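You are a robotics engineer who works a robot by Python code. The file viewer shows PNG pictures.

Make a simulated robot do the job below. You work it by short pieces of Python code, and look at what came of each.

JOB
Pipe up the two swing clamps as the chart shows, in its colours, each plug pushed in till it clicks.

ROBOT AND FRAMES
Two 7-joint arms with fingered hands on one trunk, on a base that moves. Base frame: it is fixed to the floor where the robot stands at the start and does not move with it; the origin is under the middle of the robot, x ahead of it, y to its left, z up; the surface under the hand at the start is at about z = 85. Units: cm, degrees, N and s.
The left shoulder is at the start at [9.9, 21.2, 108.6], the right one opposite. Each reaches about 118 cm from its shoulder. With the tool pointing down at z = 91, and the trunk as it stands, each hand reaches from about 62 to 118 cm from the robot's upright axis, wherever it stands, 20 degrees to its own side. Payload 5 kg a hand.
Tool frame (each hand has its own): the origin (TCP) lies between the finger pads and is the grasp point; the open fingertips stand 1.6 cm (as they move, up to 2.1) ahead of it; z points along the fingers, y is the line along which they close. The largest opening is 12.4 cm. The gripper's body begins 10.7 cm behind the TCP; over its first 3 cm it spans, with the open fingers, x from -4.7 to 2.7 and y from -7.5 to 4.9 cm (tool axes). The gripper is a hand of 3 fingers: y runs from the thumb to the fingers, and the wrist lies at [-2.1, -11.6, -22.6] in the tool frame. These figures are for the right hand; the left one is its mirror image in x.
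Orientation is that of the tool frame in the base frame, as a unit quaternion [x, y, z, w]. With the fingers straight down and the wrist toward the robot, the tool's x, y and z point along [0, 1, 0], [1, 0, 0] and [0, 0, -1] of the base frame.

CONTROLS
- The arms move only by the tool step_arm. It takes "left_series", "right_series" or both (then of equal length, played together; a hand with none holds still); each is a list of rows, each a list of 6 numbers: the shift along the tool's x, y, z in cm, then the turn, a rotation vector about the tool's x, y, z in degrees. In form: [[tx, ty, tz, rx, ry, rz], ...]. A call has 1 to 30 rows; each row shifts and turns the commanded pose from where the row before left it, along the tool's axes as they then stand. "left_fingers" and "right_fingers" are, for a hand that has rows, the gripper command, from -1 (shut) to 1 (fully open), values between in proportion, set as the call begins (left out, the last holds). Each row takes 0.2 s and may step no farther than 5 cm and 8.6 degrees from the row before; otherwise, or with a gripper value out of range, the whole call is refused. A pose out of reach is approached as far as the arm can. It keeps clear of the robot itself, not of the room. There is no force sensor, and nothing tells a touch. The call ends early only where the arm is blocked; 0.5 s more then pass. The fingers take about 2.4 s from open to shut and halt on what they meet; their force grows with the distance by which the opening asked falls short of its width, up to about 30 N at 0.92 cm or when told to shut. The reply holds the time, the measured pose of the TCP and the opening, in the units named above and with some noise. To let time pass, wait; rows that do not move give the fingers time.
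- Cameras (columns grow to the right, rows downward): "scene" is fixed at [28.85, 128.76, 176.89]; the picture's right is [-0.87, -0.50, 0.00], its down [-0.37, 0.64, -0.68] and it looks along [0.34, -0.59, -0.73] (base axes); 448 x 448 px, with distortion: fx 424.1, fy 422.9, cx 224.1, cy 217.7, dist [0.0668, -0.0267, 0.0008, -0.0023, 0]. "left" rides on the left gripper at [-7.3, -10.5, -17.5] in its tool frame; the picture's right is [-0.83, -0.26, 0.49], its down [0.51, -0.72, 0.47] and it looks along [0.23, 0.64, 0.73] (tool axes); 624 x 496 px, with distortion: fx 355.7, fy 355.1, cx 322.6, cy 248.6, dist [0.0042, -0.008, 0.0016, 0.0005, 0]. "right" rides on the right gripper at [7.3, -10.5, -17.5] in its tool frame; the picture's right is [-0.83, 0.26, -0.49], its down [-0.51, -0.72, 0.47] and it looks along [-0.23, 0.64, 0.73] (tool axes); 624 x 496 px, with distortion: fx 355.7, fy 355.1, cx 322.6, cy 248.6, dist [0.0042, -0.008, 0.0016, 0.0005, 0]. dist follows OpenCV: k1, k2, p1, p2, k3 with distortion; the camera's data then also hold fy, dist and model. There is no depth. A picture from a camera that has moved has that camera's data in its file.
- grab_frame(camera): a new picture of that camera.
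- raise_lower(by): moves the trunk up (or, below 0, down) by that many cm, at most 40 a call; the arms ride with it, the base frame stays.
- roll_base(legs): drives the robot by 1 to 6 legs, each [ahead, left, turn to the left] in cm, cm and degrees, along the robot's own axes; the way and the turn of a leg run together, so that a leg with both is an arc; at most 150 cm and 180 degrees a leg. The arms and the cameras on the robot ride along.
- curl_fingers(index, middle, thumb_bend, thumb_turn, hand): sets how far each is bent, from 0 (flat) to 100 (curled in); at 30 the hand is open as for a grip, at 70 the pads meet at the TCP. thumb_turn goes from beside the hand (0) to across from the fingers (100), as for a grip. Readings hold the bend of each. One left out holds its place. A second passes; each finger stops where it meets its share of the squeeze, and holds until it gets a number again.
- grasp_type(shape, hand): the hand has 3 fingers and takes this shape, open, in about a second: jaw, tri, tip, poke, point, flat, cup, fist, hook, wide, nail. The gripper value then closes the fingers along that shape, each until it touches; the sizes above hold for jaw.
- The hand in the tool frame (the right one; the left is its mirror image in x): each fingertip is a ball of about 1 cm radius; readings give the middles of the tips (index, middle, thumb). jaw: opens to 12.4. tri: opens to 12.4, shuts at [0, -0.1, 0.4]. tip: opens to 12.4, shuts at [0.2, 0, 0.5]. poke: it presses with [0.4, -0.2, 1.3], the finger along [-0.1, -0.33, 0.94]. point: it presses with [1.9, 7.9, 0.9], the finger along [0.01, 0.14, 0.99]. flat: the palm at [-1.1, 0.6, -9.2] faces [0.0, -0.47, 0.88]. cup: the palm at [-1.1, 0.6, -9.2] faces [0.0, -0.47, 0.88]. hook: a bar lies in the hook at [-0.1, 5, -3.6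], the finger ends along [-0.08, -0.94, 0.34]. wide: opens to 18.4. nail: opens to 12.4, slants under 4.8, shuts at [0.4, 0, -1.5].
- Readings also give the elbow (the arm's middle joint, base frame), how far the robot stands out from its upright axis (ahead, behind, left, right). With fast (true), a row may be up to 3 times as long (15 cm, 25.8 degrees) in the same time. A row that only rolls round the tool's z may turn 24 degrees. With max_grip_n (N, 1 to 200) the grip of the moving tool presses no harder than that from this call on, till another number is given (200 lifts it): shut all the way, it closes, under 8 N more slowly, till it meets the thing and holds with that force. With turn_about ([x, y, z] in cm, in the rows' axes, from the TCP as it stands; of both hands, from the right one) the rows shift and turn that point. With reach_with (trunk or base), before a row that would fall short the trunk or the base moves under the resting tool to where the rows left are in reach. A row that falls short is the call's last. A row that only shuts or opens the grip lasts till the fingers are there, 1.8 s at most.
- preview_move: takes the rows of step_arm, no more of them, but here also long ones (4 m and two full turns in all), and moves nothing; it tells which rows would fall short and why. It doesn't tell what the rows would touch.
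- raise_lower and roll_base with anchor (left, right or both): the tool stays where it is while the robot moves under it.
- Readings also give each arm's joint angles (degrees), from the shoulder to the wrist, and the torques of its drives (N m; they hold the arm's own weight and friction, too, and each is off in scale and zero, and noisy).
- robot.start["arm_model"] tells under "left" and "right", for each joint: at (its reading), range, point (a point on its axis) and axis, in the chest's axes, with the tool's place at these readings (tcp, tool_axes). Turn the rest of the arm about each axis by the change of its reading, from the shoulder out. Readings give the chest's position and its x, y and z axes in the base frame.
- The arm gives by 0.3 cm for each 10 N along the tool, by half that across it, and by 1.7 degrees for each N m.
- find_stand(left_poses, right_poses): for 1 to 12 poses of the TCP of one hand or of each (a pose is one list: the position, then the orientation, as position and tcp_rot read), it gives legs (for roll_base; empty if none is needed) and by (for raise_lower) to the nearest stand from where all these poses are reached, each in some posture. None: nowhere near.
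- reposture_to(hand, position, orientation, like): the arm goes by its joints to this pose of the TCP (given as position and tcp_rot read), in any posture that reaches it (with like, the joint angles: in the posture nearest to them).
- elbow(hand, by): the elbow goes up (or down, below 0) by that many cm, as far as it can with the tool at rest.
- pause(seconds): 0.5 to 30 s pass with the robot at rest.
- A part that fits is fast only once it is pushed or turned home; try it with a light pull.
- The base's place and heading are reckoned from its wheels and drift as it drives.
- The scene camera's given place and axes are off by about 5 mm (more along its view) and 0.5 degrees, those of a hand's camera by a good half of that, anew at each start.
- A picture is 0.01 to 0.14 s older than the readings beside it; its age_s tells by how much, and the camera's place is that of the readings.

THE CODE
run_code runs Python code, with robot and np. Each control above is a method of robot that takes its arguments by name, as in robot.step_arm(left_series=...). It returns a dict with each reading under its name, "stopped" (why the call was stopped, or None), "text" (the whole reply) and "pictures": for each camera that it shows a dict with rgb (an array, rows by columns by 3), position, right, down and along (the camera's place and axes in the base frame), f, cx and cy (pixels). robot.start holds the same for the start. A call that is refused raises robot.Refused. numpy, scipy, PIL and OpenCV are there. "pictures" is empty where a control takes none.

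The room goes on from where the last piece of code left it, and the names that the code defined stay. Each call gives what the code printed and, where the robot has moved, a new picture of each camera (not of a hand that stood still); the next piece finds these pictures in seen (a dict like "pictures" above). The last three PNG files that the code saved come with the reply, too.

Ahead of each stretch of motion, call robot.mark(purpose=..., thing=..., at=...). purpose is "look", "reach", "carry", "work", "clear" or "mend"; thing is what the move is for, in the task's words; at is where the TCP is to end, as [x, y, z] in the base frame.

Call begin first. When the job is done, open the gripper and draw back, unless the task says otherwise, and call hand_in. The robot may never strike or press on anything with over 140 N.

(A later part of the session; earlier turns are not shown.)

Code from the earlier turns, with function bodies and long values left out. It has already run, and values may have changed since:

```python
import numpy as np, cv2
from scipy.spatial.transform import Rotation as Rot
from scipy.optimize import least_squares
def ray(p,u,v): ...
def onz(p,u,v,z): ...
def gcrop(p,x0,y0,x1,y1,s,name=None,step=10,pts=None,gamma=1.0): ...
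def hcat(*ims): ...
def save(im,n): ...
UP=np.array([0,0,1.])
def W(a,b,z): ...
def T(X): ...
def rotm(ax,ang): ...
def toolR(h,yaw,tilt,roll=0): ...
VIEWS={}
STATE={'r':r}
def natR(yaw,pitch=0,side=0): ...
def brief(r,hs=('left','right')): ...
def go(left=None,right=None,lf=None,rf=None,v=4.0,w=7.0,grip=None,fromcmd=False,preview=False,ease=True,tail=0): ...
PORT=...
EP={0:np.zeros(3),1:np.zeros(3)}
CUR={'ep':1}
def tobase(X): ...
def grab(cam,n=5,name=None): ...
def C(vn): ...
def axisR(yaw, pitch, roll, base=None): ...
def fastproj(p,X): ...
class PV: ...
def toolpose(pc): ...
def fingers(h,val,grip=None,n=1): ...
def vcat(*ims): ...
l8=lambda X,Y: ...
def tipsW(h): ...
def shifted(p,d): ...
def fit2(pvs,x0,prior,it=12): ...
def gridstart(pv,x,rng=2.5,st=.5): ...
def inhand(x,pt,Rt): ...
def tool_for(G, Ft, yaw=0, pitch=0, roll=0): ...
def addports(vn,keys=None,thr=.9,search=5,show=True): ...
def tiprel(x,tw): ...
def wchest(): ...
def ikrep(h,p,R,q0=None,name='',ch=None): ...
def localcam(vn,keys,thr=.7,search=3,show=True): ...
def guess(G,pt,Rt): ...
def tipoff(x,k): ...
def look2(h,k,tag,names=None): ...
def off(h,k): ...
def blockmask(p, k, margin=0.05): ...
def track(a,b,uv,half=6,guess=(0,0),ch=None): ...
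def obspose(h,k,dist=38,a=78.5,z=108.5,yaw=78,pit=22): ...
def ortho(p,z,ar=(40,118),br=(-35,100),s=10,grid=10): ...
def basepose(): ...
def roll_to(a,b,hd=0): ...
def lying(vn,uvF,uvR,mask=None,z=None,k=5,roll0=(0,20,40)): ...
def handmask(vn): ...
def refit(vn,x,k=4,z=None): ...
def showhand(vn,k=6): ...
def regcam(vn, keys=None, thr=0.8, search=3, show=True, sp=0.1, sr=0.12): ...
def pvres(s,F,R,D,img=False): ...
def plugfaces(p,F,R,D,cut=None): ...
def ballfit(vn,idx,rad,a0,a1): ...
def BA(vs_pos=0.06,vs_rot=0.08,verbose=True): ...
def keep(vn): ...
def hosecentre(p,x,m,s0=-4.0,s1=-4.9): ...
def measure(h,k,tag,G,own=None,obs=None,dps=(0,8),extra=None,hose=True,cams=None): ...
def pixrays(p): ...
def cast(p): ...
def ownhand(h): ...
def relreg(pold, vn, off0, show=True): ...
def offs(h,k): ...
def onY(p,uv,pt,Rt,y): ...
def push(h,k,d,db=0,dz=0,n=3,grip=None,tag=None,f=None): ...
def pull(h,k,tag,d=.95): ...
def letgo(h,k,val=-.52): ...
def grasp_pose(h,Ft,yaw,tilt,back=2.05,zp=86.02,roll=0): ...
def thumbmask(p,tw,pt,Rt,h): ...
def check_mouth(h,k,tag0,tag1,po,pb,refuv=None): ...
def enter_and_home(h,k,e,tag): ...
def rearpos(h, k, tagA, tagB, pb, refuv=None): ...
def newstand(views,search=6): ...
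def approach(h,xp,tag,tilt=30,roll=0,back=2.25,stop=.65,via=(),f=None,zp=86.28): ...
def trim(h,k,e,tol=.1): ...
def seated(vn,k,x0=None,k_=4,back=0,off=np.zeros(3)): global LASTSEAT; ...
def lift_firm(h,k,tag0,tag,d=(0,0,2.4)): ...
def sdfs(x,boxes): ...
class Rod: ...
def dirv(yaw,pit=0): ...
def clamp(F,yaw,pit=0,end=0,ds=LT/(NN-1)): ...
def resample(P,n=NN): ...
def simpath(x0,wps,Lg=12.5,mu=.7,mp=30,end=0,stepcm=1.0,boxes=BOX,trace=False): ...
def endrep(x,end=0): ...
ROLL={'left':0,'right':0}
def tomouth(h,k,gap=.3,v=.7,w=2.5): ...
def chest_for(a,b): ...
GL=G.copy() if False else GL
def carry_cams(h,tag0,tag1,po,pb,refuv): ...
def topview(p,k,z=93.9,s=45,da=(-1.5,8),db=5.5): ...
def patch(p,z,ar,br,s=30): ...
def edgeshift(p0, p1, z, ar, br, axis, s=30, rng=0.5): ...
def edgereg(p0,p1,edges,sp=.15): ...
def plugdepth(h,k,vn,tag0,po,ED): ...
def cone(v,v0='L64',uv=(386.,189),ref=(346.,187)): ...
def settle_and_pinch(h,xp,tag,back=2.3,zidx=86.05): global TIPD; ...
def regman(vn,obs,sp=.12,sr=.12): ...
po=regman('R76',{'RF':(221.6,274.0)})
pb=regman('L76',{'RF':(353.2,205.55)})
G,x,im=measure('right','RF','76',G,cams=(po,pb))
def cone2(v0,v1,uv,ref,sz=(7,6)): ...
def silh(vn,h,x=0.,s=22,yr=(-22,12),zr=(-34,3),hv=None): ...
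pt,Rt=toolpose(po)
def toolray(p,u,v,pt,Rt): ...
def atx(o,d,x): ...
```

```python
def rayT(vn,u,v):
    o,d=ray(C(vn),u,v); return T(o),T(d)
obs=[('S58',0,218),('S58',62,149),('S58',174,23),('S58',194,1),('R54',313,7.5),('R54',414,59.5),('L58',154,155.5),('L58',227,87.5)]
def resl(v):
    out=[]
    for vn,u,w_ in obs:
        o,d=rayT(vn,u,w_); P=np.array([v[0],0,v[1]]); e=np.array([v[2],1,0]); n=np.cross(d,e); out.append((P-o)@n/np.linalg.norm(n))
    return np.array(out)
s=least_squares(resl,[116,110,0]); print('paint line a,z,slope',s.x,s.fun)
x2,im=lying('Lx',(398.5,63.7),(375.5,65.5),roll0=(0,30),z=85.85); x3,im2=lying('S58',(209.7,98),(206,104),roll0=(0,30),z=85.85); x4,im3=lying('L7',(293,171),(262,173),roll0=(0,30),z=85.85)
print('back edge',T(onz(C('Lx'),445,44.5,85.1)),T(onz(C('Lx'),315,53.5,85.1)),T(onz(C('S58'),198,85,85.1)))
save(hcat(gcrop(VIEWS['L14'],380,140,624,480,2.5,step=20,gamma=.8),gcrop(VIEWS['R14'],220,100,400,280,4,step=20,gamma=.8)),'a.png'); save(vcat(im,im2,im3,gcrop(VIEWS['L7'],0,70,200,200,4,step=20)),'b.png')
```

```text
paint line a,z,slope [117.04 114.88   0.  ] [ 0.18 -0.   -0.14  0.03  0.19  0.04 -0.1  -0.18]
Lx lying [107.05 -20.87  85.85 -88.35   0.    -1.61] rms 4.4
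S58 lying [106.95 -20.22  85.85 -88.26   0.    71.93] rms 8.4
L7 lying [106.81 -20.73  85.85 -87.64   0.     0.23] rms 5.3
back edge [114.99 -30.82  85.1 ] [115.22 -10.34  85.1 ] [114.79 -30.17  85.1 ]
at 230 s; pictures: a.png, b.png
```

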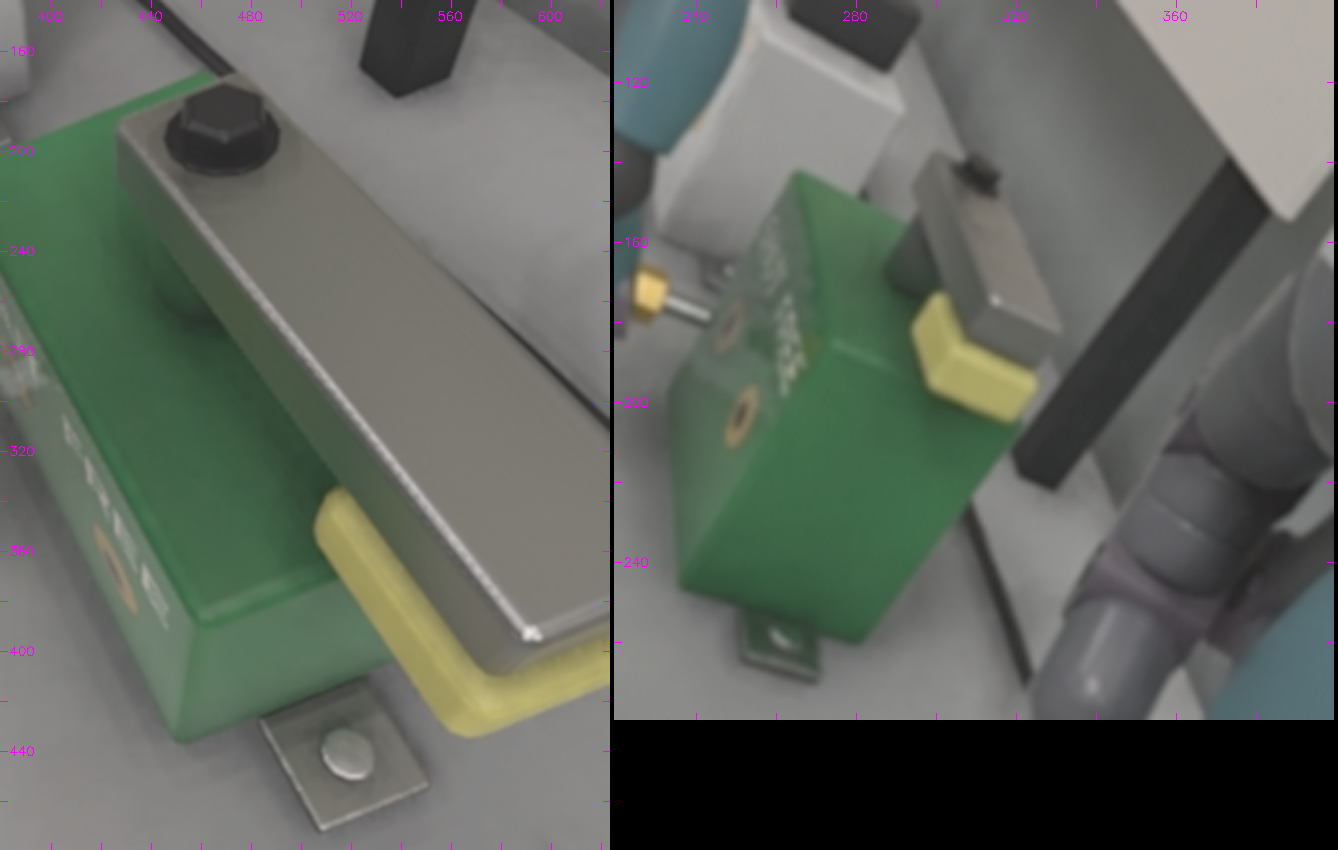

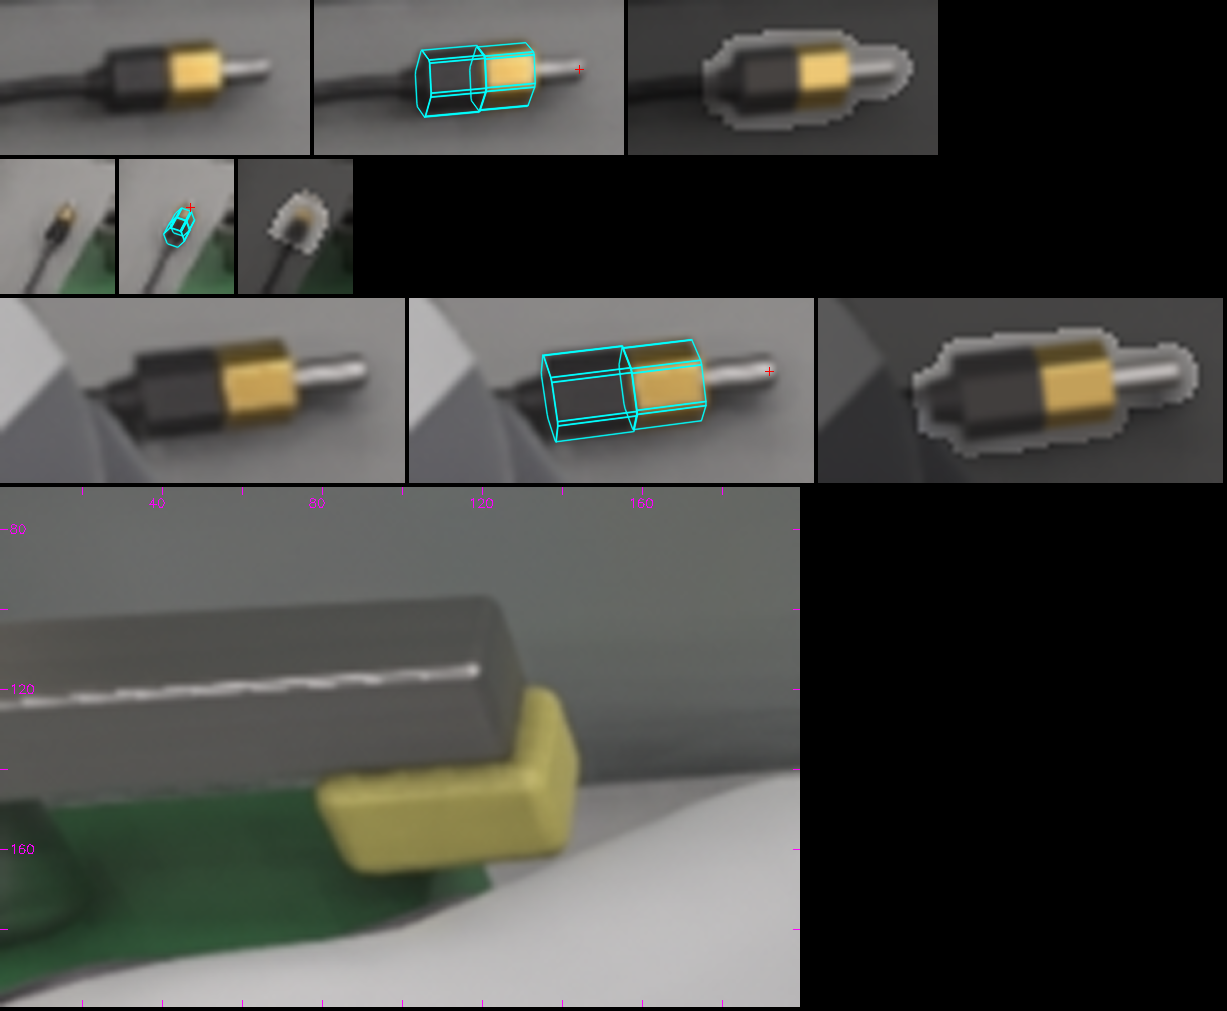

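```python
def triT(obs):
    A=np.zeros((3,3));b=np.zeros(3)
    for vn,u,v in obs: o,d=rayT(vn,u,v); P=np.eye(3)-np.outer(d,d); A+=P; b+=P@o
    X=np.linalg.solve(A,b); return X,[round(float(np.linalg.norm(np.cross(X-rayT(*o)[0],rayT(*o)[1]))),2) for o in obs]
print(triT([('L14',592,394),('R14',315,175),('L7',118,115)])); print(triT([('R14',330,181),('L7',122,97)])); print(triT([('L14',565,433),('R14',298,196),('L7',139,160)])); print(triT([('R14',320,203),('L7',143,137)]))
print('block',triT([('L14',460,388),('R14',272,185),('Lx',310,39)]))
print('board corner',triT([('R14',388,154),('S58',180,96)]),'post foot',T(onz(C('L14'),538,177,85.1)),T(onz(C('L14'),560,169,85.1)))
print('board left corner',triT([('S58',93,224),('R54',370,124),('L58',290,158)]))
print('solenoid',triT([('L14',232,23),('Lx',0,0)]) if False else '')
print(STATE['r'].keys()); print({k:v for k,v in STATE['r'].items() if 'stand' in k or 'out' in k})
save(hcat(gcrop(VIEWS['L47'],330,100,624,496,2,step=20),gcrop(VIEWS['R54'],250,150,400,380,3.4,step=20)),'a.png')
```

```text
(array([96.49, -9.75, 97.41]), [0.06, 0.04, 0.06])
(array([98.09, -9.89, 97.61]), [0.02, 0.02])
(array([ 96.23, -10.04,  94.91]), [0.06, 0.07, 0.04])
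(array([ 98.43, -10.18,  95.15]), [0.1, 0.1])
block (array([94.4 , -7.77, 93.87]), [0.14, 0.16, 0.09])
board corner (array([109.35,   2.06,  99.95]), [0.14, 0.14]) post foot [109.88   6.44  85.1 ] [111.71   6.37  85.1 ]
board left corner (array([108.93,  61.82, 100.06]), [0.19, 0.06, 0.21])
solenoid 
dict_keys(['stopped', 'text', 'time_s', 'left_position', 'left_tcp_rot', 'left_gripper_width', 'left_shape', 'left_bend', 'left_fingertips', 'left_joint angles', 'left_joint torques', 'left_elbow', 'right_position', 'right_tcp_rot', 'right_gripper_width', 'right_shape', 'right_bend', 'right_fingertips', 'right_joint angles', 'right_joint torques', 'right_elbow', "right joints allow a turn about the tool's z of", 'trunk travel left (down, up)', 'robot x, y, heading', 'stands out', 'chest position', 'chest axes', 'pictures'])
{"right joints allow a turn about the tool's z of": [50.0, -110.0], 'stands out': [93.7, 26.0, 46.8, 48.7]}
at 230 s; pictures: a.png
```

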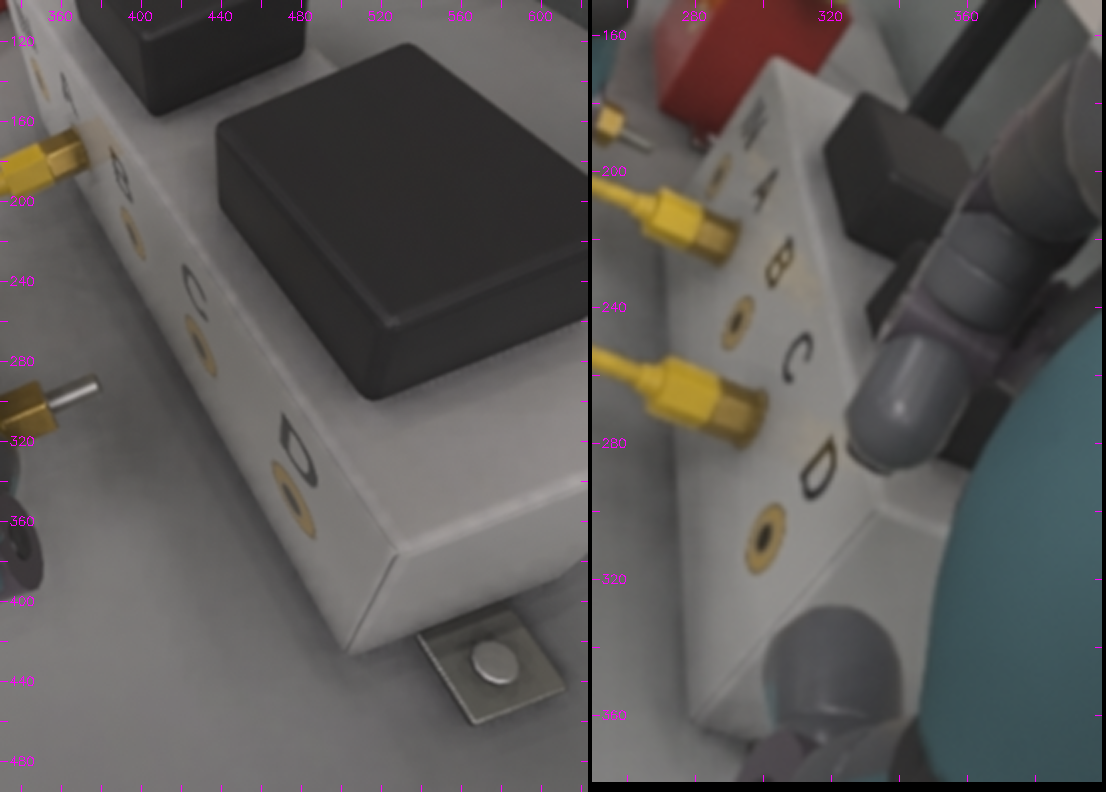

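```python
cp,cR=wchest(); (a0,b0),h0=basepose(); print(T(cp),a0,b0,np.degrees(Rot.from_matrix(cR).as_euler('ZYX')))
GL2={'f':np.array([-2.4,-.25,-.3]),'R':GL['R']}
qp=np.array([45,20,-45,110,10,-70,66.]); qi=np.array([66,31,-55,74,24,-100,122.]); qo=np.array([83,20,-79,54,127,-46,-70.])
XD,XB,XG=T(PORT['D']),T(PORT['B']),T(PORT['GF'])
for (a,b) in ((9,-8),(12,-8),(12,-13),(15,-10)):
    ch=chest_for(a,b); print('--- stand',a,b)
    ikrep('left',*grasp_pose('left',(62,-3),-98,30,back=2.25,zp=86.28),qp,'pick K1',ch)
    ikrep('left',*tool_for(GL2,(72,4,97),-45),qp,'mid K1',ch)
    ikrep('left',*tool_for(GL2,XD-[4.5,0,0],0,0,4),qi,'D-4.5',ch)
    ikrep('left',*grasp_pose('left',(106.9,-20.7),-88,14,back=2.25,zp=86.28),qp,'pick K2',ch)
    ikrep('left',*tool_for(GL2,XB-[4.5,0,0],0,0,-1.5),qi,'B-4.5',ch)
    ikrep('left',*grasp_pose('left',(66,-20),-70,30,back=2.25,zp=86.28),qp,'pick K2b',ch)
    ikrep('left',*tool_for(GL2,XG-[4.5,0,0],0,0,4),qi,'GF-4.5',ch); ikrep('left',*tool_for(GL2,XG,0,0,4),qi,'GF',ch)
    ikrep('right',*obspose('right','B',dist=41,a=79,yaw=76),qo,'obs B',ch); ikrep('right',*obspose('right','GF',dist=41,a=80,yaw=76),qo,'obs GF',ch)
print(VIEWS['L14']['r']['left_joint angles'],VIEWS['L14']['r']['robot x, y, heading'],VIEWS['R14']['r']['right_joint angles'])
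```

```text
[  4.93  78.11 135.46] 3.898313598119276 77.86069172495665 [13.95 13.56 -0.01]
--- stand 9 -8
pick K1 [ 30.  47. -46. 121.  34. -49.  58.] err 0.0 marg 23 elbow [ 24.  47. 103.] wrist [ 53.  13. 103.]
mid K1 [  62.   42.  -66.  123.   23. -106.  112.] err 0.0 marg 9 elbow [ 41.  43. 111.] wrist [ 58.   2. 118.]
D-4.5 [  87.   30.  -96.   82.   46. -102.  148.] err 0.0 marg 13 elbow [ 53.  35. 122.] wrist [ 81.   3. 109.]
pick K2 [ 81.  -5. -73.  24.  51. -39.  42.] err 0.0 marg 18 elbow [ 56.   6. 118.] wrist [ 95. -11. 106.]
B-4.5 [  74.   39.  -74.   84.   34. -101.  135.] err 0.0 marg 14 elbow [ 46.  41. 116.] wrist [ 81.  14. 111.]
pick K2b [ 28.  17. -49. 116.  -7. -76.  85.] err 0.0 marg 28 elbow [26. 25. 90.] wrist [ 50. -10. 103.]
GF-4.5 [  92.    9. -104.   69.   57. -104.  157.] err 0.0 marg 11 elbow [ 58.  17. 124.] wrist [ 81. -18. 109.]
GF [  89.    5.  -98.   58.   51. -103.  149.] err 0.0 marg 12 elbow [ 58.  14. 122.] wrist [ 85. -18. 109.]
obs B [ 73.  26. -64.  71. 105. -48. -54.] err 0.0 marg 49 elbow [ 51. -46. 114.] wrist [ 87. -21. 113.]
obs GF [ 68.  41. -51.  62. 117. -67. -76.] err 0.0 marg 47 elbow [ 45. -58. 115.] wrist [ 88. -51. 113.]
--- stand 12 -8
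pick K1 [ 27.  49. -46. 124.  31. -49.  61.] err 0.0 marg 20 elbow [ 25.  48. 103.] wrist [ 53.  13. 103.]
mid K1 [  62.   43.  -68.  127.   22. -108.  114.] err 0.0 marg 7 elbow [ 44.  44. 111.] wrist [ 58.   2. 118.]
D-4.5 [  81.   33.  -87.   87.   39. -108.  147.] err 0.0 marg 7 elbow [ 54.  36. 119.] wrist [ 81.   3. 109.]
pick K2 [ 78.   2. -73.  41.  43. -45.  53.] err 0.0 marg 25 elbow [ 59.  12. 115.] wrist [ 95. -11. 106.]
B-4.5 [  74.   42.  -77.   90.   37. -102.  139.] err 0.0 marg 13 elbow [ 48.  43. 117.] wrist [ 81.  14. 111.]
pick K2b [ 24.  16. -49. 119. -10. -77.  83.] err 0.0 marg 25 elbow [25. 24. 89.] wrist [ 50. -10. 103.]
GF-4.5 [  93.   10. -107.   75.   60. -104.  162.] err 0.0 marg 10 elbow [ 62.  19. 125.] wrist [ 81. -18. 109.]
GF [  90.    8. -102.   65.   54. -104.  155.] err 0.0 marg 11 elbow [ 61.  16. 123.] wrist [ 85. -18. 109.]
obs B [ 71.  28. -63.  78. 101. -46. -50.] err 0.0 marg 51 elbow [ 53. -48. 113.] wrist [ 87. -21. 113.]
obs GF [ 65.  44. -49.  69. 116. -66. -73.] err 0.0 marg 48 elbow [ 45. -60. 114.] wrist [ 88. -51. 113.]
--- stand 12 -13
pick K1 [ 22.  53. -39. 124.  37. -45.  54.] err 0.0 marg 20 elbow [ 22.  45. 105.] wrist [ 53.  13. 103.]
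mid K1 [  54.   47.  -58.  129.   21. -105.  108.] err 0.0 marg 10 elbow [ 39.  42. 110.] wrist [ 58.   2. 118.]
D-4.5 [  85.   37.  -94.   88.   43. -103.  148.] err 0.0 marg 12 elbow [ 53.  35. 122.] wrist [ 81.   3. 109.]
pick K2 [ 76.   7. -70.  46.  42. -46.  51.] err 0.0 marg 30 elbow [ 58.  11. 114.] wrist [ 95. -11. 106.]
B-4.5 [ 72.  46. -73.  89.  35. -99. 135.] err 0.0 marg 16 elbow [ 46.  41. 117.] wrist [ 81.  14. 111.]
pick K2b [ 24.  23. -48. 122.  -6. -75.  85.] err 0.0 marg 22 elbow [25. 25. 91.] wrist [ 50. -10. 103.]
GF-4.5 [  93.   16. -106.   79.   57. -104.  161.] err 0.0 marg 11 elbow [ 61.  18. 125.] wrist [ 81. -18. 109.]
GF [  90.   13. -100.   70.   52. -104.  153.] err 0.0 marg 11 elbow [ 61.  16. 123.] wrist [ 85. -18. 109.]
obs B [ 71.  24. -64.  76.  97. -45. -46.] err 0.0 marg 47 elbow [ 54. -50. 112.] wrist [ 87. -21. 113.]
obs GF [ 66.  43. -53.  72. 115. -61. -70.] err 0.0 marg 49 elbow [ 46. -64. 114.] wrist [ 88. -51. 113.]
--- stand 15 -10
pick K1 [ 21.  52. -42. 128.  30. -47.  61.] err 0.0 marg 16 elbow [ 25.  48. 104.] wrist [ 53.  13. 103.]
mid K1 [  53.   45.  -60.  132.   18. -110.  110.] err 0.0 marg 5 elbow [ 42.  43. 108.] wrist [ 58.   2. 118.]
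D-4.5 [  87.   37.  -98.   93.   46. -104.  154.] err 0.0 marg 11 elbow [ 57.  37. 123.] wrist [ 81.   3. 109.]
pick K2 [ 75.   9. -71.  53.  38. -49.  57.] err 0.0 marg 32 elbow [ 60.  15. 113.] wrist [ 95. -11. 106.]
B-4.5 [  75.   47.  -79.   95.   38. -101.  141.] err 0.0 marg 14 elbow [ 49.  44. 119.] wrist [ 81.  14. 111.]
pick K2b [ 21.  19. -49. 123. -11. -77.  85.] err 0.0 marg 21 elbow [26. 25. 90.] wrist [ 50. -10. 103.]
GF-4.5 [  94.   14. -109.   82.   61. -105.  166.] err 0.0 marg 6 elbow [ 64.  20. 126.] wrist [ 81. -18. 109.]
GF [  92.   12. -105.   74.   58. -104.  160.] err 0.0 marg 11 elbow [ 64.  18. 125.] wrist [ 85. -18. 109.]
obs B [ 67.  28. -61.  83.  94. -46. -44.] err 0.0 marg 51 elbow [ 54. -50. 111.] wrist [ 87. -21. 113.]
obs GF [ 63.  47. -52.  77. 117. -61. -70.] err 0.0 marg 47 elbow [ 46. -64. 114.] wrist [ 88. -51. 113.]
[55.3, 2.5, -31.7, 68.8, -18.7, -105.8, 113.2] [7.98, -10.22, 13.0] [74.7, 28.1, -57.4, 52.3, 111.8, -58.6, -70.0]
at 230 s; pictures: none, as the robot has not moved
```

```python
w0=letgo('right','RF',val=-.62); ROLL['right']=0
wr=[w0,(W(88,51,99),rotm(UP,np.radians(25))@w0[1]),(W(82,58,104),natR(-5,12)),(W(76,70,104.5),natR(62,18))]
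wl=[(W(84,80,100),natR(-62,20)),(W(58,89,98),toolR('left',-95,30))]
q=None
for p,R in wl: q=ikrep('left',p,R,q)
q=None
for p,R in wr: q=ikrep('right',p,R,q)
rr=go(left=wl,right=wr,preview=True); save(gcrop(grab('right',3),230,230,420,450,4,gamma=.7),'a.png')
```

```text
open 2.51
 [ 69.  34. -58.  85.  87. -45. -30.] err 0.0 marg 57 elbow [ 42. 124. 113.] wrist [ 77.  97. 117.]
 [ 46.  61. -52. 131.  43. -52.  70.] err 0.0 marg 13 elbow [ 22. 139. 114.] wrist [ 48. 103. 116.]
 [ 88.  29. -88.  65.  50. -92. 135.] err 0.0 marg 23 elbow [ 49.  37. 124.] wrist [ 86.  60. 115.]
 [ 92.  41. -88.  85.  49. -87. 118.] err 0.0 marg 28 elbow [ 45.  29. 127.] wrist [ 78.  57. 122.]
 [ 82.  50. -77. 108.  31. -70.  69.] err 0.0 marg 36 elbow [ 38.  22. 124.] wrist [ 66.  57. 124.]
 [ 69.  47. -58. 101.  87. -46. -22.] err 0.0 marg 43 elbow [ 37.  24. 117.] wrist [ 69.  53. 122.]
26 rows every row is in reach
left fingertips at the last pose, as now bent (base frame): [[38.2, 100.4, 99.6], [34.7, 103.5, 102.5], [33.0, 99.8, 99.7]]
right fingertips at the last pose, as now bent (base frame): [[57.6, 87.1, 106.5], [58.3, 82.8, 109.8], [56.6, 82.9, 105.3]]
at 231 s; pictures: scene, right, a.png
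```

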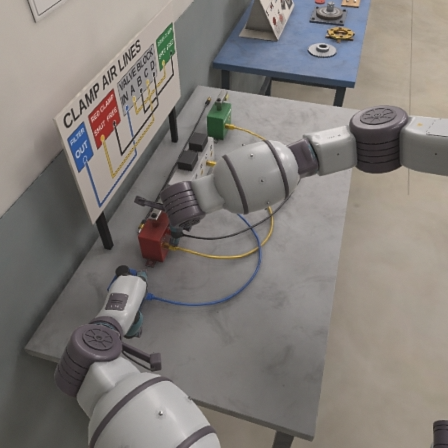

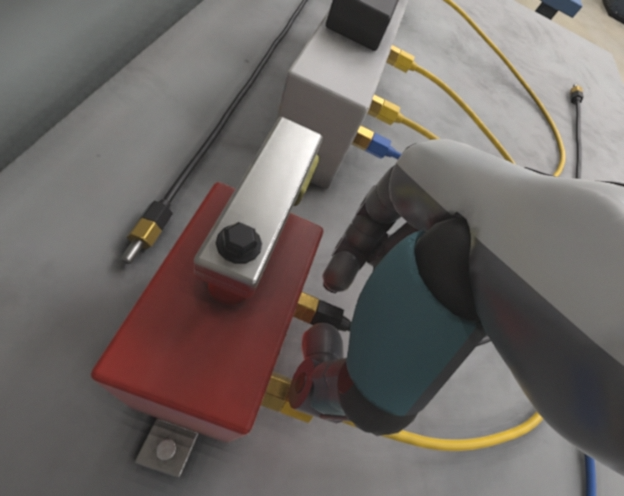

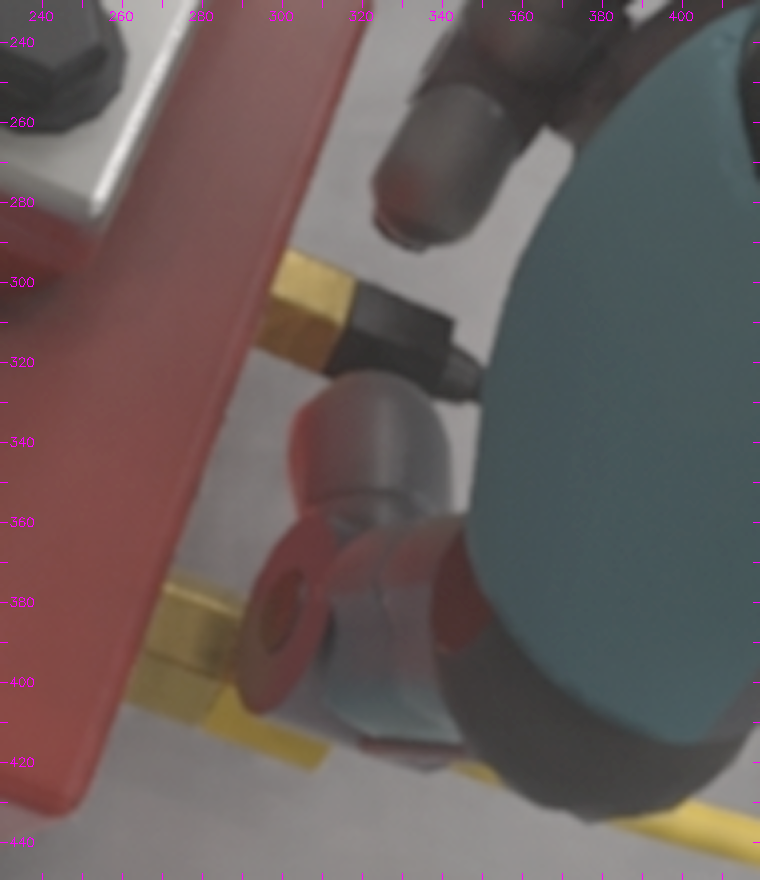

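```python
r=go(left=wl,right=wr); brief(r)
robot.mark(purpose='reach',thing='free plug of the front black hose',at=tobase(W(62,-2,86)))
if not r['stopped']:
    r=roll_to(10,-13); brief(r)
    grab('left',6,'L81'); grab('right',6,'R81'); grab('scene',6,'S81')
    ims=[]
    for vn in ('L81','R81'):
        p=C(vn); ims.append(gcrop(p,0,0,624,496,1.2,step=50,pts=fastproj(p,np.array(list(PORT.values())))))
    save(hcat(*ims),'a.png'); save(ortho(C('S81'),85.7,s=7),'b.png')
```

```text
left 26 rows; off [ 0.04 -0.02  0.21] [ 0.01  0.07 -0.07]
right 26 rows; off [-0.09 -0.13  0.1 ] [ 0.1  -0.16  0.03]
t 237.1 stopped None base [-14.38, 76.35, 13.6]
  left T [58.29 88.2  98.12] w 3.16 tips [[-0.42, 2.58, -1.35], [1.3, -0.41, -5.69], [-0.31, -2.59, -1.61]] q [52.4, 62.4, -59.2, 130.6, 42.0, -49.8, 74.2] elb [ 24. 140. 117.]
  right T [ 76.15  69.25 104.54] w 2.45 tips [[0.32, 2.2, -1.39], [-1.22, -0.43, -5.7], [0.24, -2.23, -1.56]] q [99.6, 51.3, -100.4, 101.3, 107.5, -24.3, -27.2] elb [ 40.  21. 132.]
[5.945078728623189, -90.86150203304386, -0.2004426896649214] None (array([ 10.18, -13.31]), np.float64(-0.5995573103350775))
t 245.3 stopped None base [12.86, -10.87, 12.8]
  left T [64.26 -3.68 98.28] w 3.16 tips [[-0.42, 2.58, -1.35], [1.3, -0.41, -5.69], [-0.31, -2.59, -1.61]] q [52.4, 62.4, -59.2, 130.6, 42.0, -49.9, 74.1] elb [ 31.  48. 117.]
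  right T [ 81.91 -23.05 104.42] w 2.45 tips [[0.32, 2.2, -1.39], [-1.22, -0.43, -5.7], [0.24, -2.23, -1.56]] q [99.5, 51.3, -100.4, 101.3, 107.5, -24.3, -27.2] elb [ 45. -71. 132.]
at 245 s; pictures: scene, right, left, a.png, b.png
```

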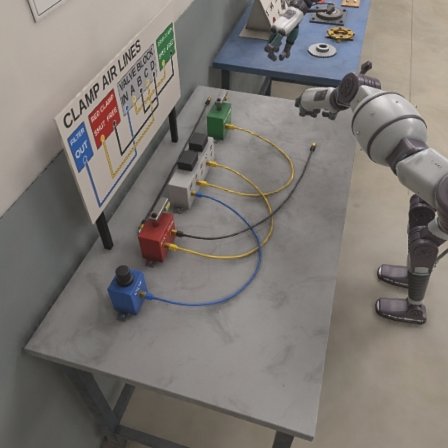

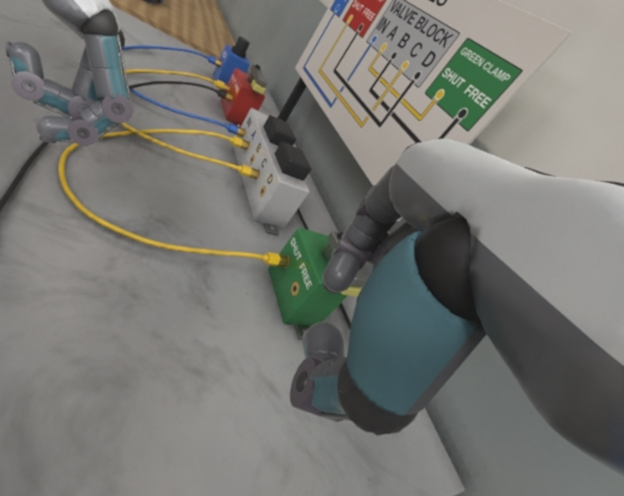

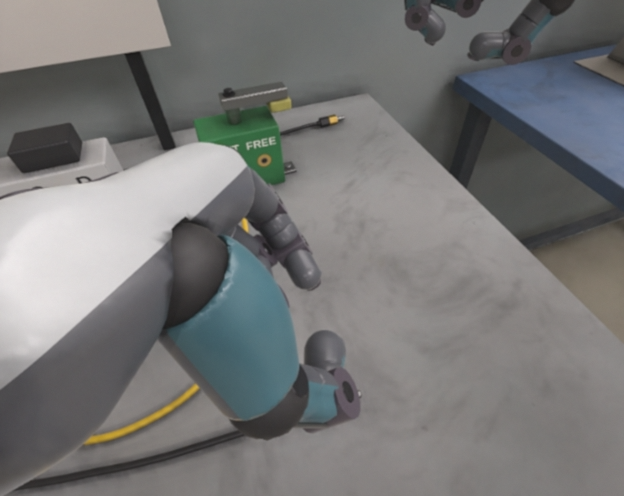

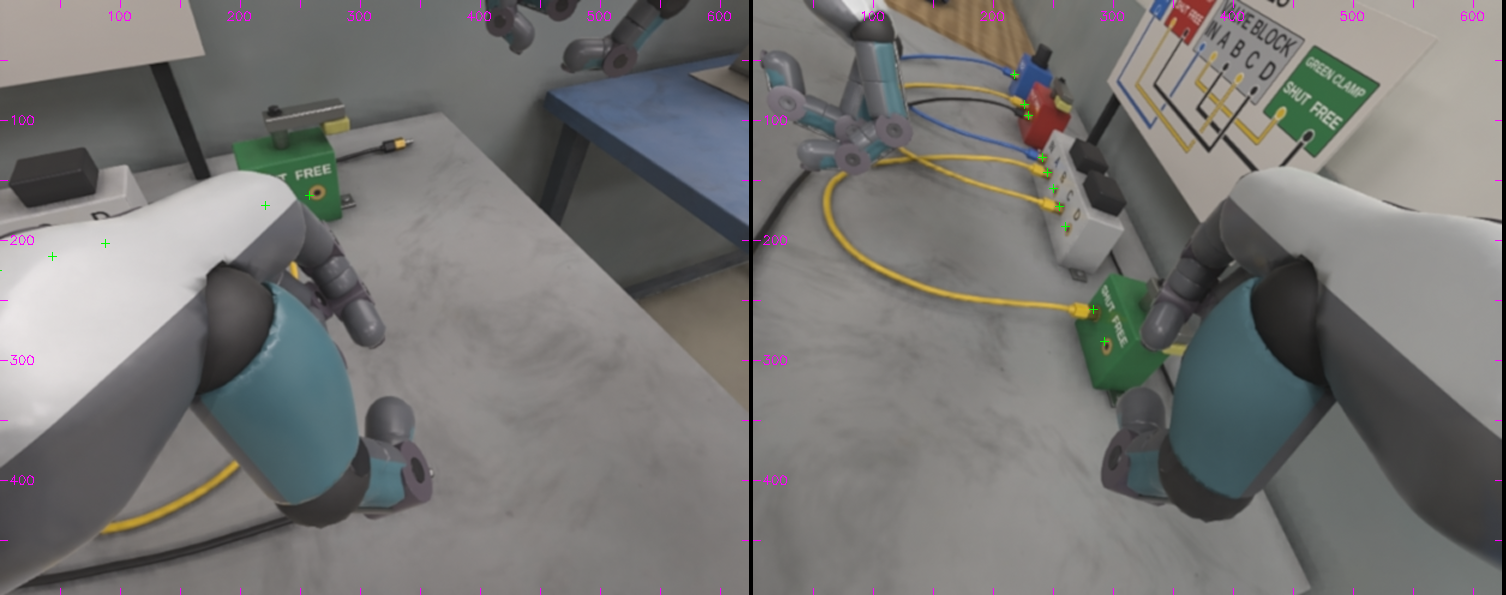

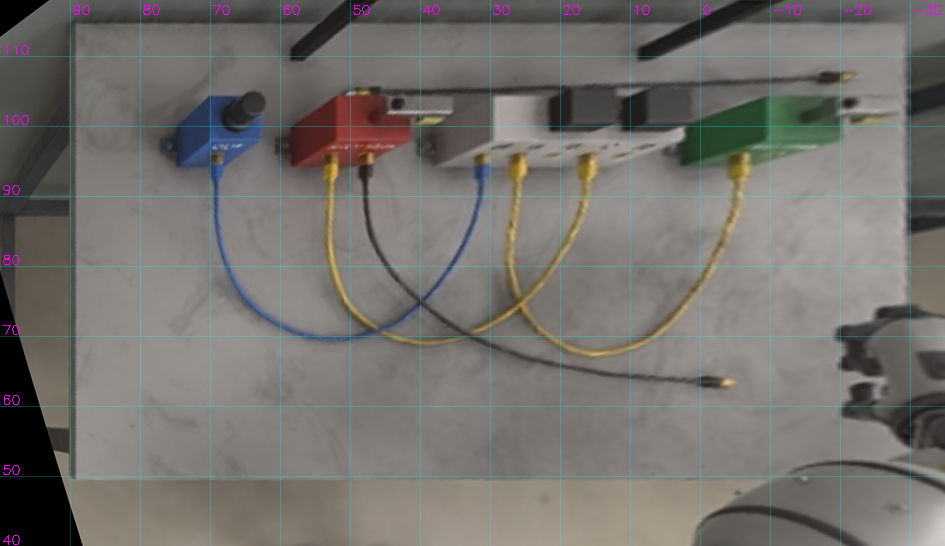

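```python
newstand([('L81',['GF']),('R81',['GF','D','B'])],search=8); print(EP[CUR['ep']],basepose(),{k:T(PORT[k]) for k in ('B','D','GF')})
p=C('S81'); print(fastproj(p,W(63.4,-3.8,85.85)),fastproj(p,W(63.6,-.9,85.85)))
xp,im=lying('S81',fastproj(p,W(63.4,-3.8,85.85)),fastproj(p,W(63.6,-.9,85.85)),roll0=(0,30),z=85.85,k=8)
x2,im2=lying('L81',(339,119),(319,123),roll0=(0,30),z=85.85)
q=C('L81'); ax=axisR(xp[3],0,0)[:,0]
save(vcat(im,im2,gcrop(q,330,370,390,420,8,pts=fastproj(q,np.array([W(*xp[:3])+s*ax for s in (1.52,0)])))),'a.png')
```

```text
L81 ports [('GF', np.float64(0.98))] shift [ 6.56 -2.39] left 0.00 [-0.11  0.73 -0.12  0.1   0.08  0.16]
R81 ports [('GF', np.float64(0.96)), ('D', np.float64(0.97)), ('B', np.float64(0.86))] shift [1.93 3.06] left 0.13 [-0.12  0.55  0.04 -0.06 -0.01  0.26]
cost 51.7 252 [-0.07  0.17 -0.11  0.05 -0.13  0.65] [ 0.19  0.14 -0.09 -0.12 -0.01  0.11] ep [-0.42  1.2   0.5 ] A [94.43 29.91 89.46] RS [94.45 55.53 89.46] GF [94.41 -5.3  89.45]
[-0.42  1.2   0.5 ] (array([ 10.17, -12.97]), np.float64(-0.4406356789822272)) {'B': array([94.42, 25.11, 89.46]), 'D': array([94.41, 15.51, 89.46]), 'GF': array([94.41, -5.3 , 89.45])}
[313.67 143.56] [311.78 148.49]
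S81 lying [ 63.26  -3.39  85.85 -95.17   0.    -1.6 ] rms 6.3
L81 lying [106.64 -20.55  85.85 -88.11   0.    -4.6 ] rms 4.5
at 245 s; pictures: a.png
```

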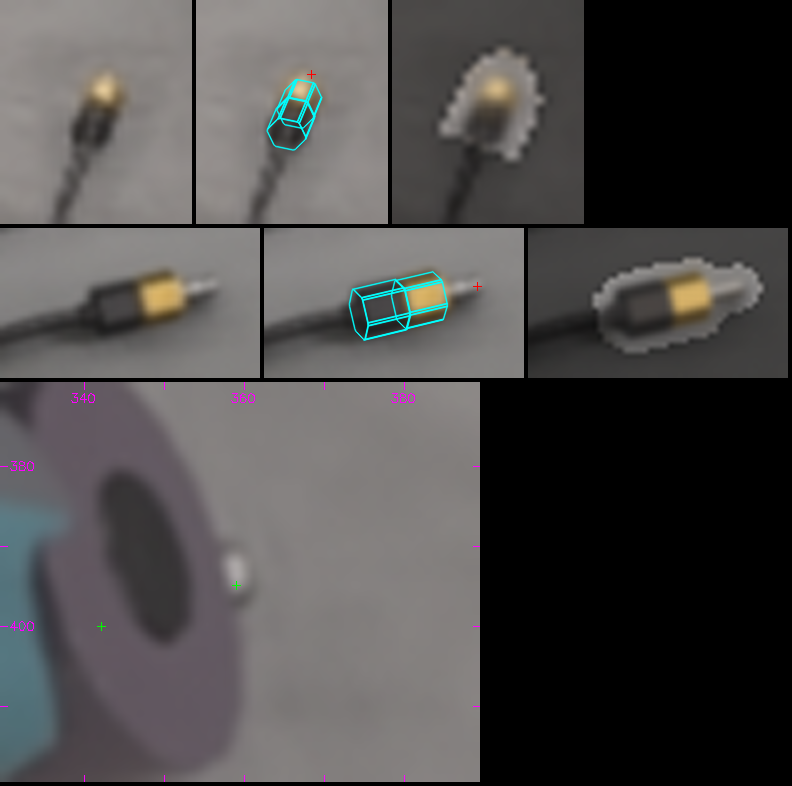

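```python
xp=np.array([63.4,-3.55,85.85,-95,0,0]); REG={'left':np.zeros(3),'right':np.zeros(3)}
robot.mark(purpose='reach',thing='free plug of the front black hose',at=tobase(grasp_pose('left',xp[:2],xp[3],30,back=2.25,zp=86.28)[0]))
xp,im=approach('left',xp,'82',tilt=30,roll=0,stop=.9); save(im,'a.png'); print(T(tipsW('left')))
po=regcam('L82',['GF','D'],thr=.8,search=4); print(T(po['position']-C('L82')['position']))
```

```text
left 10 rows; off [-0.05 -0.12  0.01] [ 0.05  0.15 -0.12]
t 247.4 stopped None base [12.86, -10.86, 12.8]
  left T [63.48 -2.94 85.54] w 3.16 tips [[-0.42, 2.58, -1.35], [1.3, -0.41, -5.69], [-0.31, -2.59, -1.61]] q [42.0, 59.2, -61.8, 122.1, 30.2, -39.9, 74.4] elb [ 28.  47. 112.]
L82 plug [ 63.25  -3.84  85.85 -94.42   0.     0.32] rms 4.3 tips [-2.24  2.79  1.2  -2.52 -2.38  1.38]
[[66.2  -1.83 87.05]
 [61.07 -1.14 87.23]]
L82 ports [('GF', np.float64(0.98)), ('D', np.float64(0.96))] shift [ 4.59 -1.36] left 0.03 [-0.1   0.14 -0.    0.02  0.03  0.39]
[-0.07  0.15 -0.  ]
at 247 s; pictures: scene, left, a.png
```

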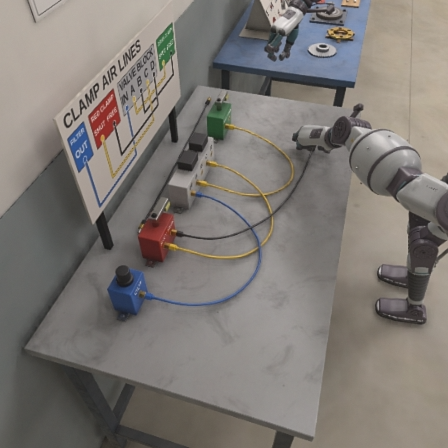

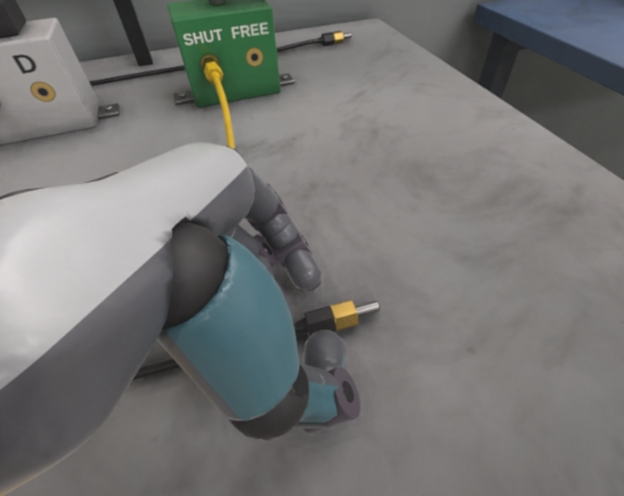

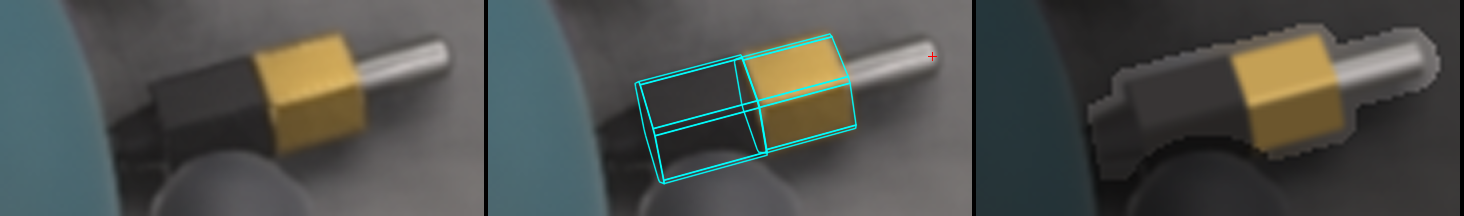

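```python
xq,im=settle_and_pinch('left',xp,'83',back=2.3,zidx=86.05); save(im,'a.png')
if 2.85<TIPD<3.3 and abs(xq[3]-xp[3])<7:
    im=lift_firm('left','D','83','84'); save(hcat(im,showhand('L53')),'b.png')
```

```text
move [-0.28 -0.06 -1.  ]
t 248.2 None moved [-0.16 -0.01 -0.94] turn [-0.06 -0.09  0.01] now [63.44 -1.92 84.74] w 3.16 tips [-0.42, 2.58, -1.35] [-0.31, -2.59, -1.61]
[[66.04 -1.84 86.11]
 [60.91 -1.16 86.29]] [20.34, 16.94, 10.57, 10.19, -0.58, 1.15, 0.2]
L83a plug [ 63.4   -3.8   85.85 -94.22   0.    -0.16] rms 4.2 tips [-2.14  2.48  0.26 -2.45 -2.68  0.44]
t 249.6 stopped None base [12.86, -10.86, 12.8]
  left T [63.13 -3.15 84.57] w 1.1 tips [[-0.58, 1.31, -1.37], [1.25, -0.38, -5.79], [-0.32, -2.02, -1.72]] q [41.0, 58.8, -61.8, 121.5, 29.0, -39.4, 74.6] elb [ 28.  47. 112.]
L83 plug [ 63.07  -3.74  85.85 -97.21   0.   -37.58] rms 4.9 tips [-2.08  1.42  0.33 -2.36 -1.92  0.51]
tip distance 3.36
at 250 s; pictures: scene, left, a.png
```

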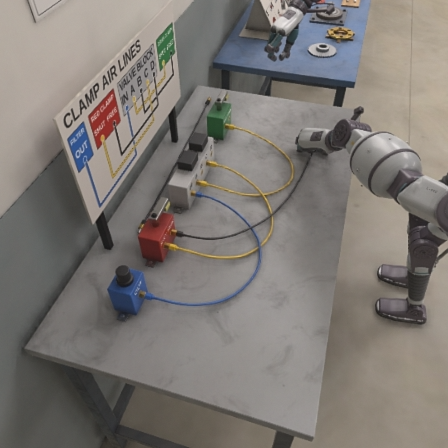

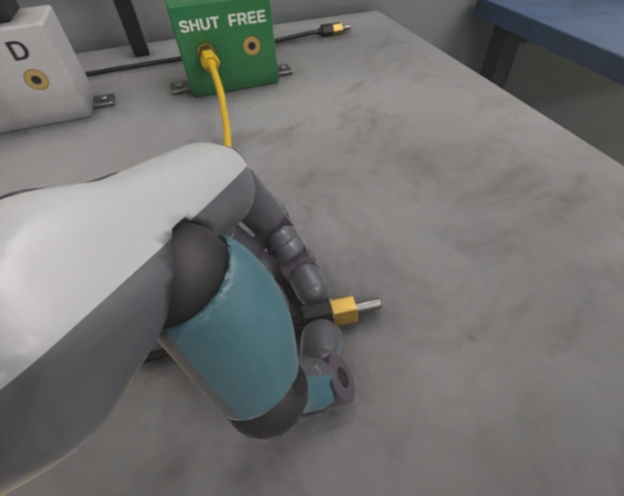

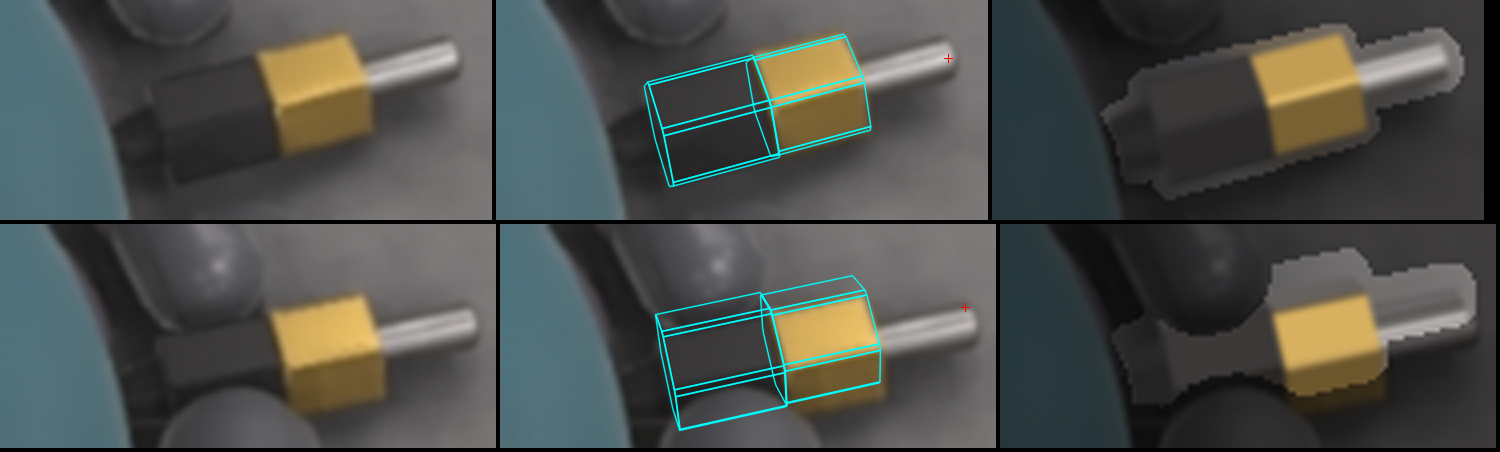

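```python
r=fingers('left',-1,grip=8,n=2); grab('left',6,'L83b'); xq=xp.copy(); xq[:2]=[62.7,-3.7]; xq[3]=-98; xq,im=refit('L83b',xq); tp=np.array(r['left_fingertips']); TIPD=np.linalg.norm(tp[0]-tp[2]); print('tip distance %.2f'%TIPD); save(im,'a.png')
if 2.85<TIPD<3.3:
    im=lift_firm('left','D','83b','84'); save(hcat(im,showhand('L53')),'b.png')
```

```text
t 250.1 stopped None base [12.86, -10.86, 12.8]
  left T [63.14 -3.14 84.61] w 0.88 tips [[-0.62, 1.2, -1.44], [1.26, -0.45, -6.38], [-0.41, -1.88, -1.61]] q [41.0, 58.8, -61.8, 121.5, 29.0, -39.4, 74.6] elb [ 28.  47. 112.]
L83b plug [ 62.72  -3.7   85.85 -98.86   0.     0.16] rms 4.5 tips [-2.15  1.61  0.45 -2.21 -1.48  0.49]
tip distance 3.09
t 251.1 None moved [-0.   -0.05  2.33] turn [ 0.09 -0.02  0.  ] now [63.43 -1.95 87.07] w 0.65 tips [-0.55, 1.1, -1.44] [-0.29, -1.84, -1.62]
t 251.7 stopped None base [12.86, -10.86, 12.8]
  left T [63.15 -3.08 87.01] w 0.64 tips [[-0.55, 1.1, -1.44], [1.37, -0.21, -6.96], [-0.29, -1.84, -1.62]] q [42.3, 59.7, -61.0, 123.6, 30.9, -41.3, 74.5] elb [ 28.  47. 113.]
at 252 s; pictures: scene, left, a.png, b.png
```

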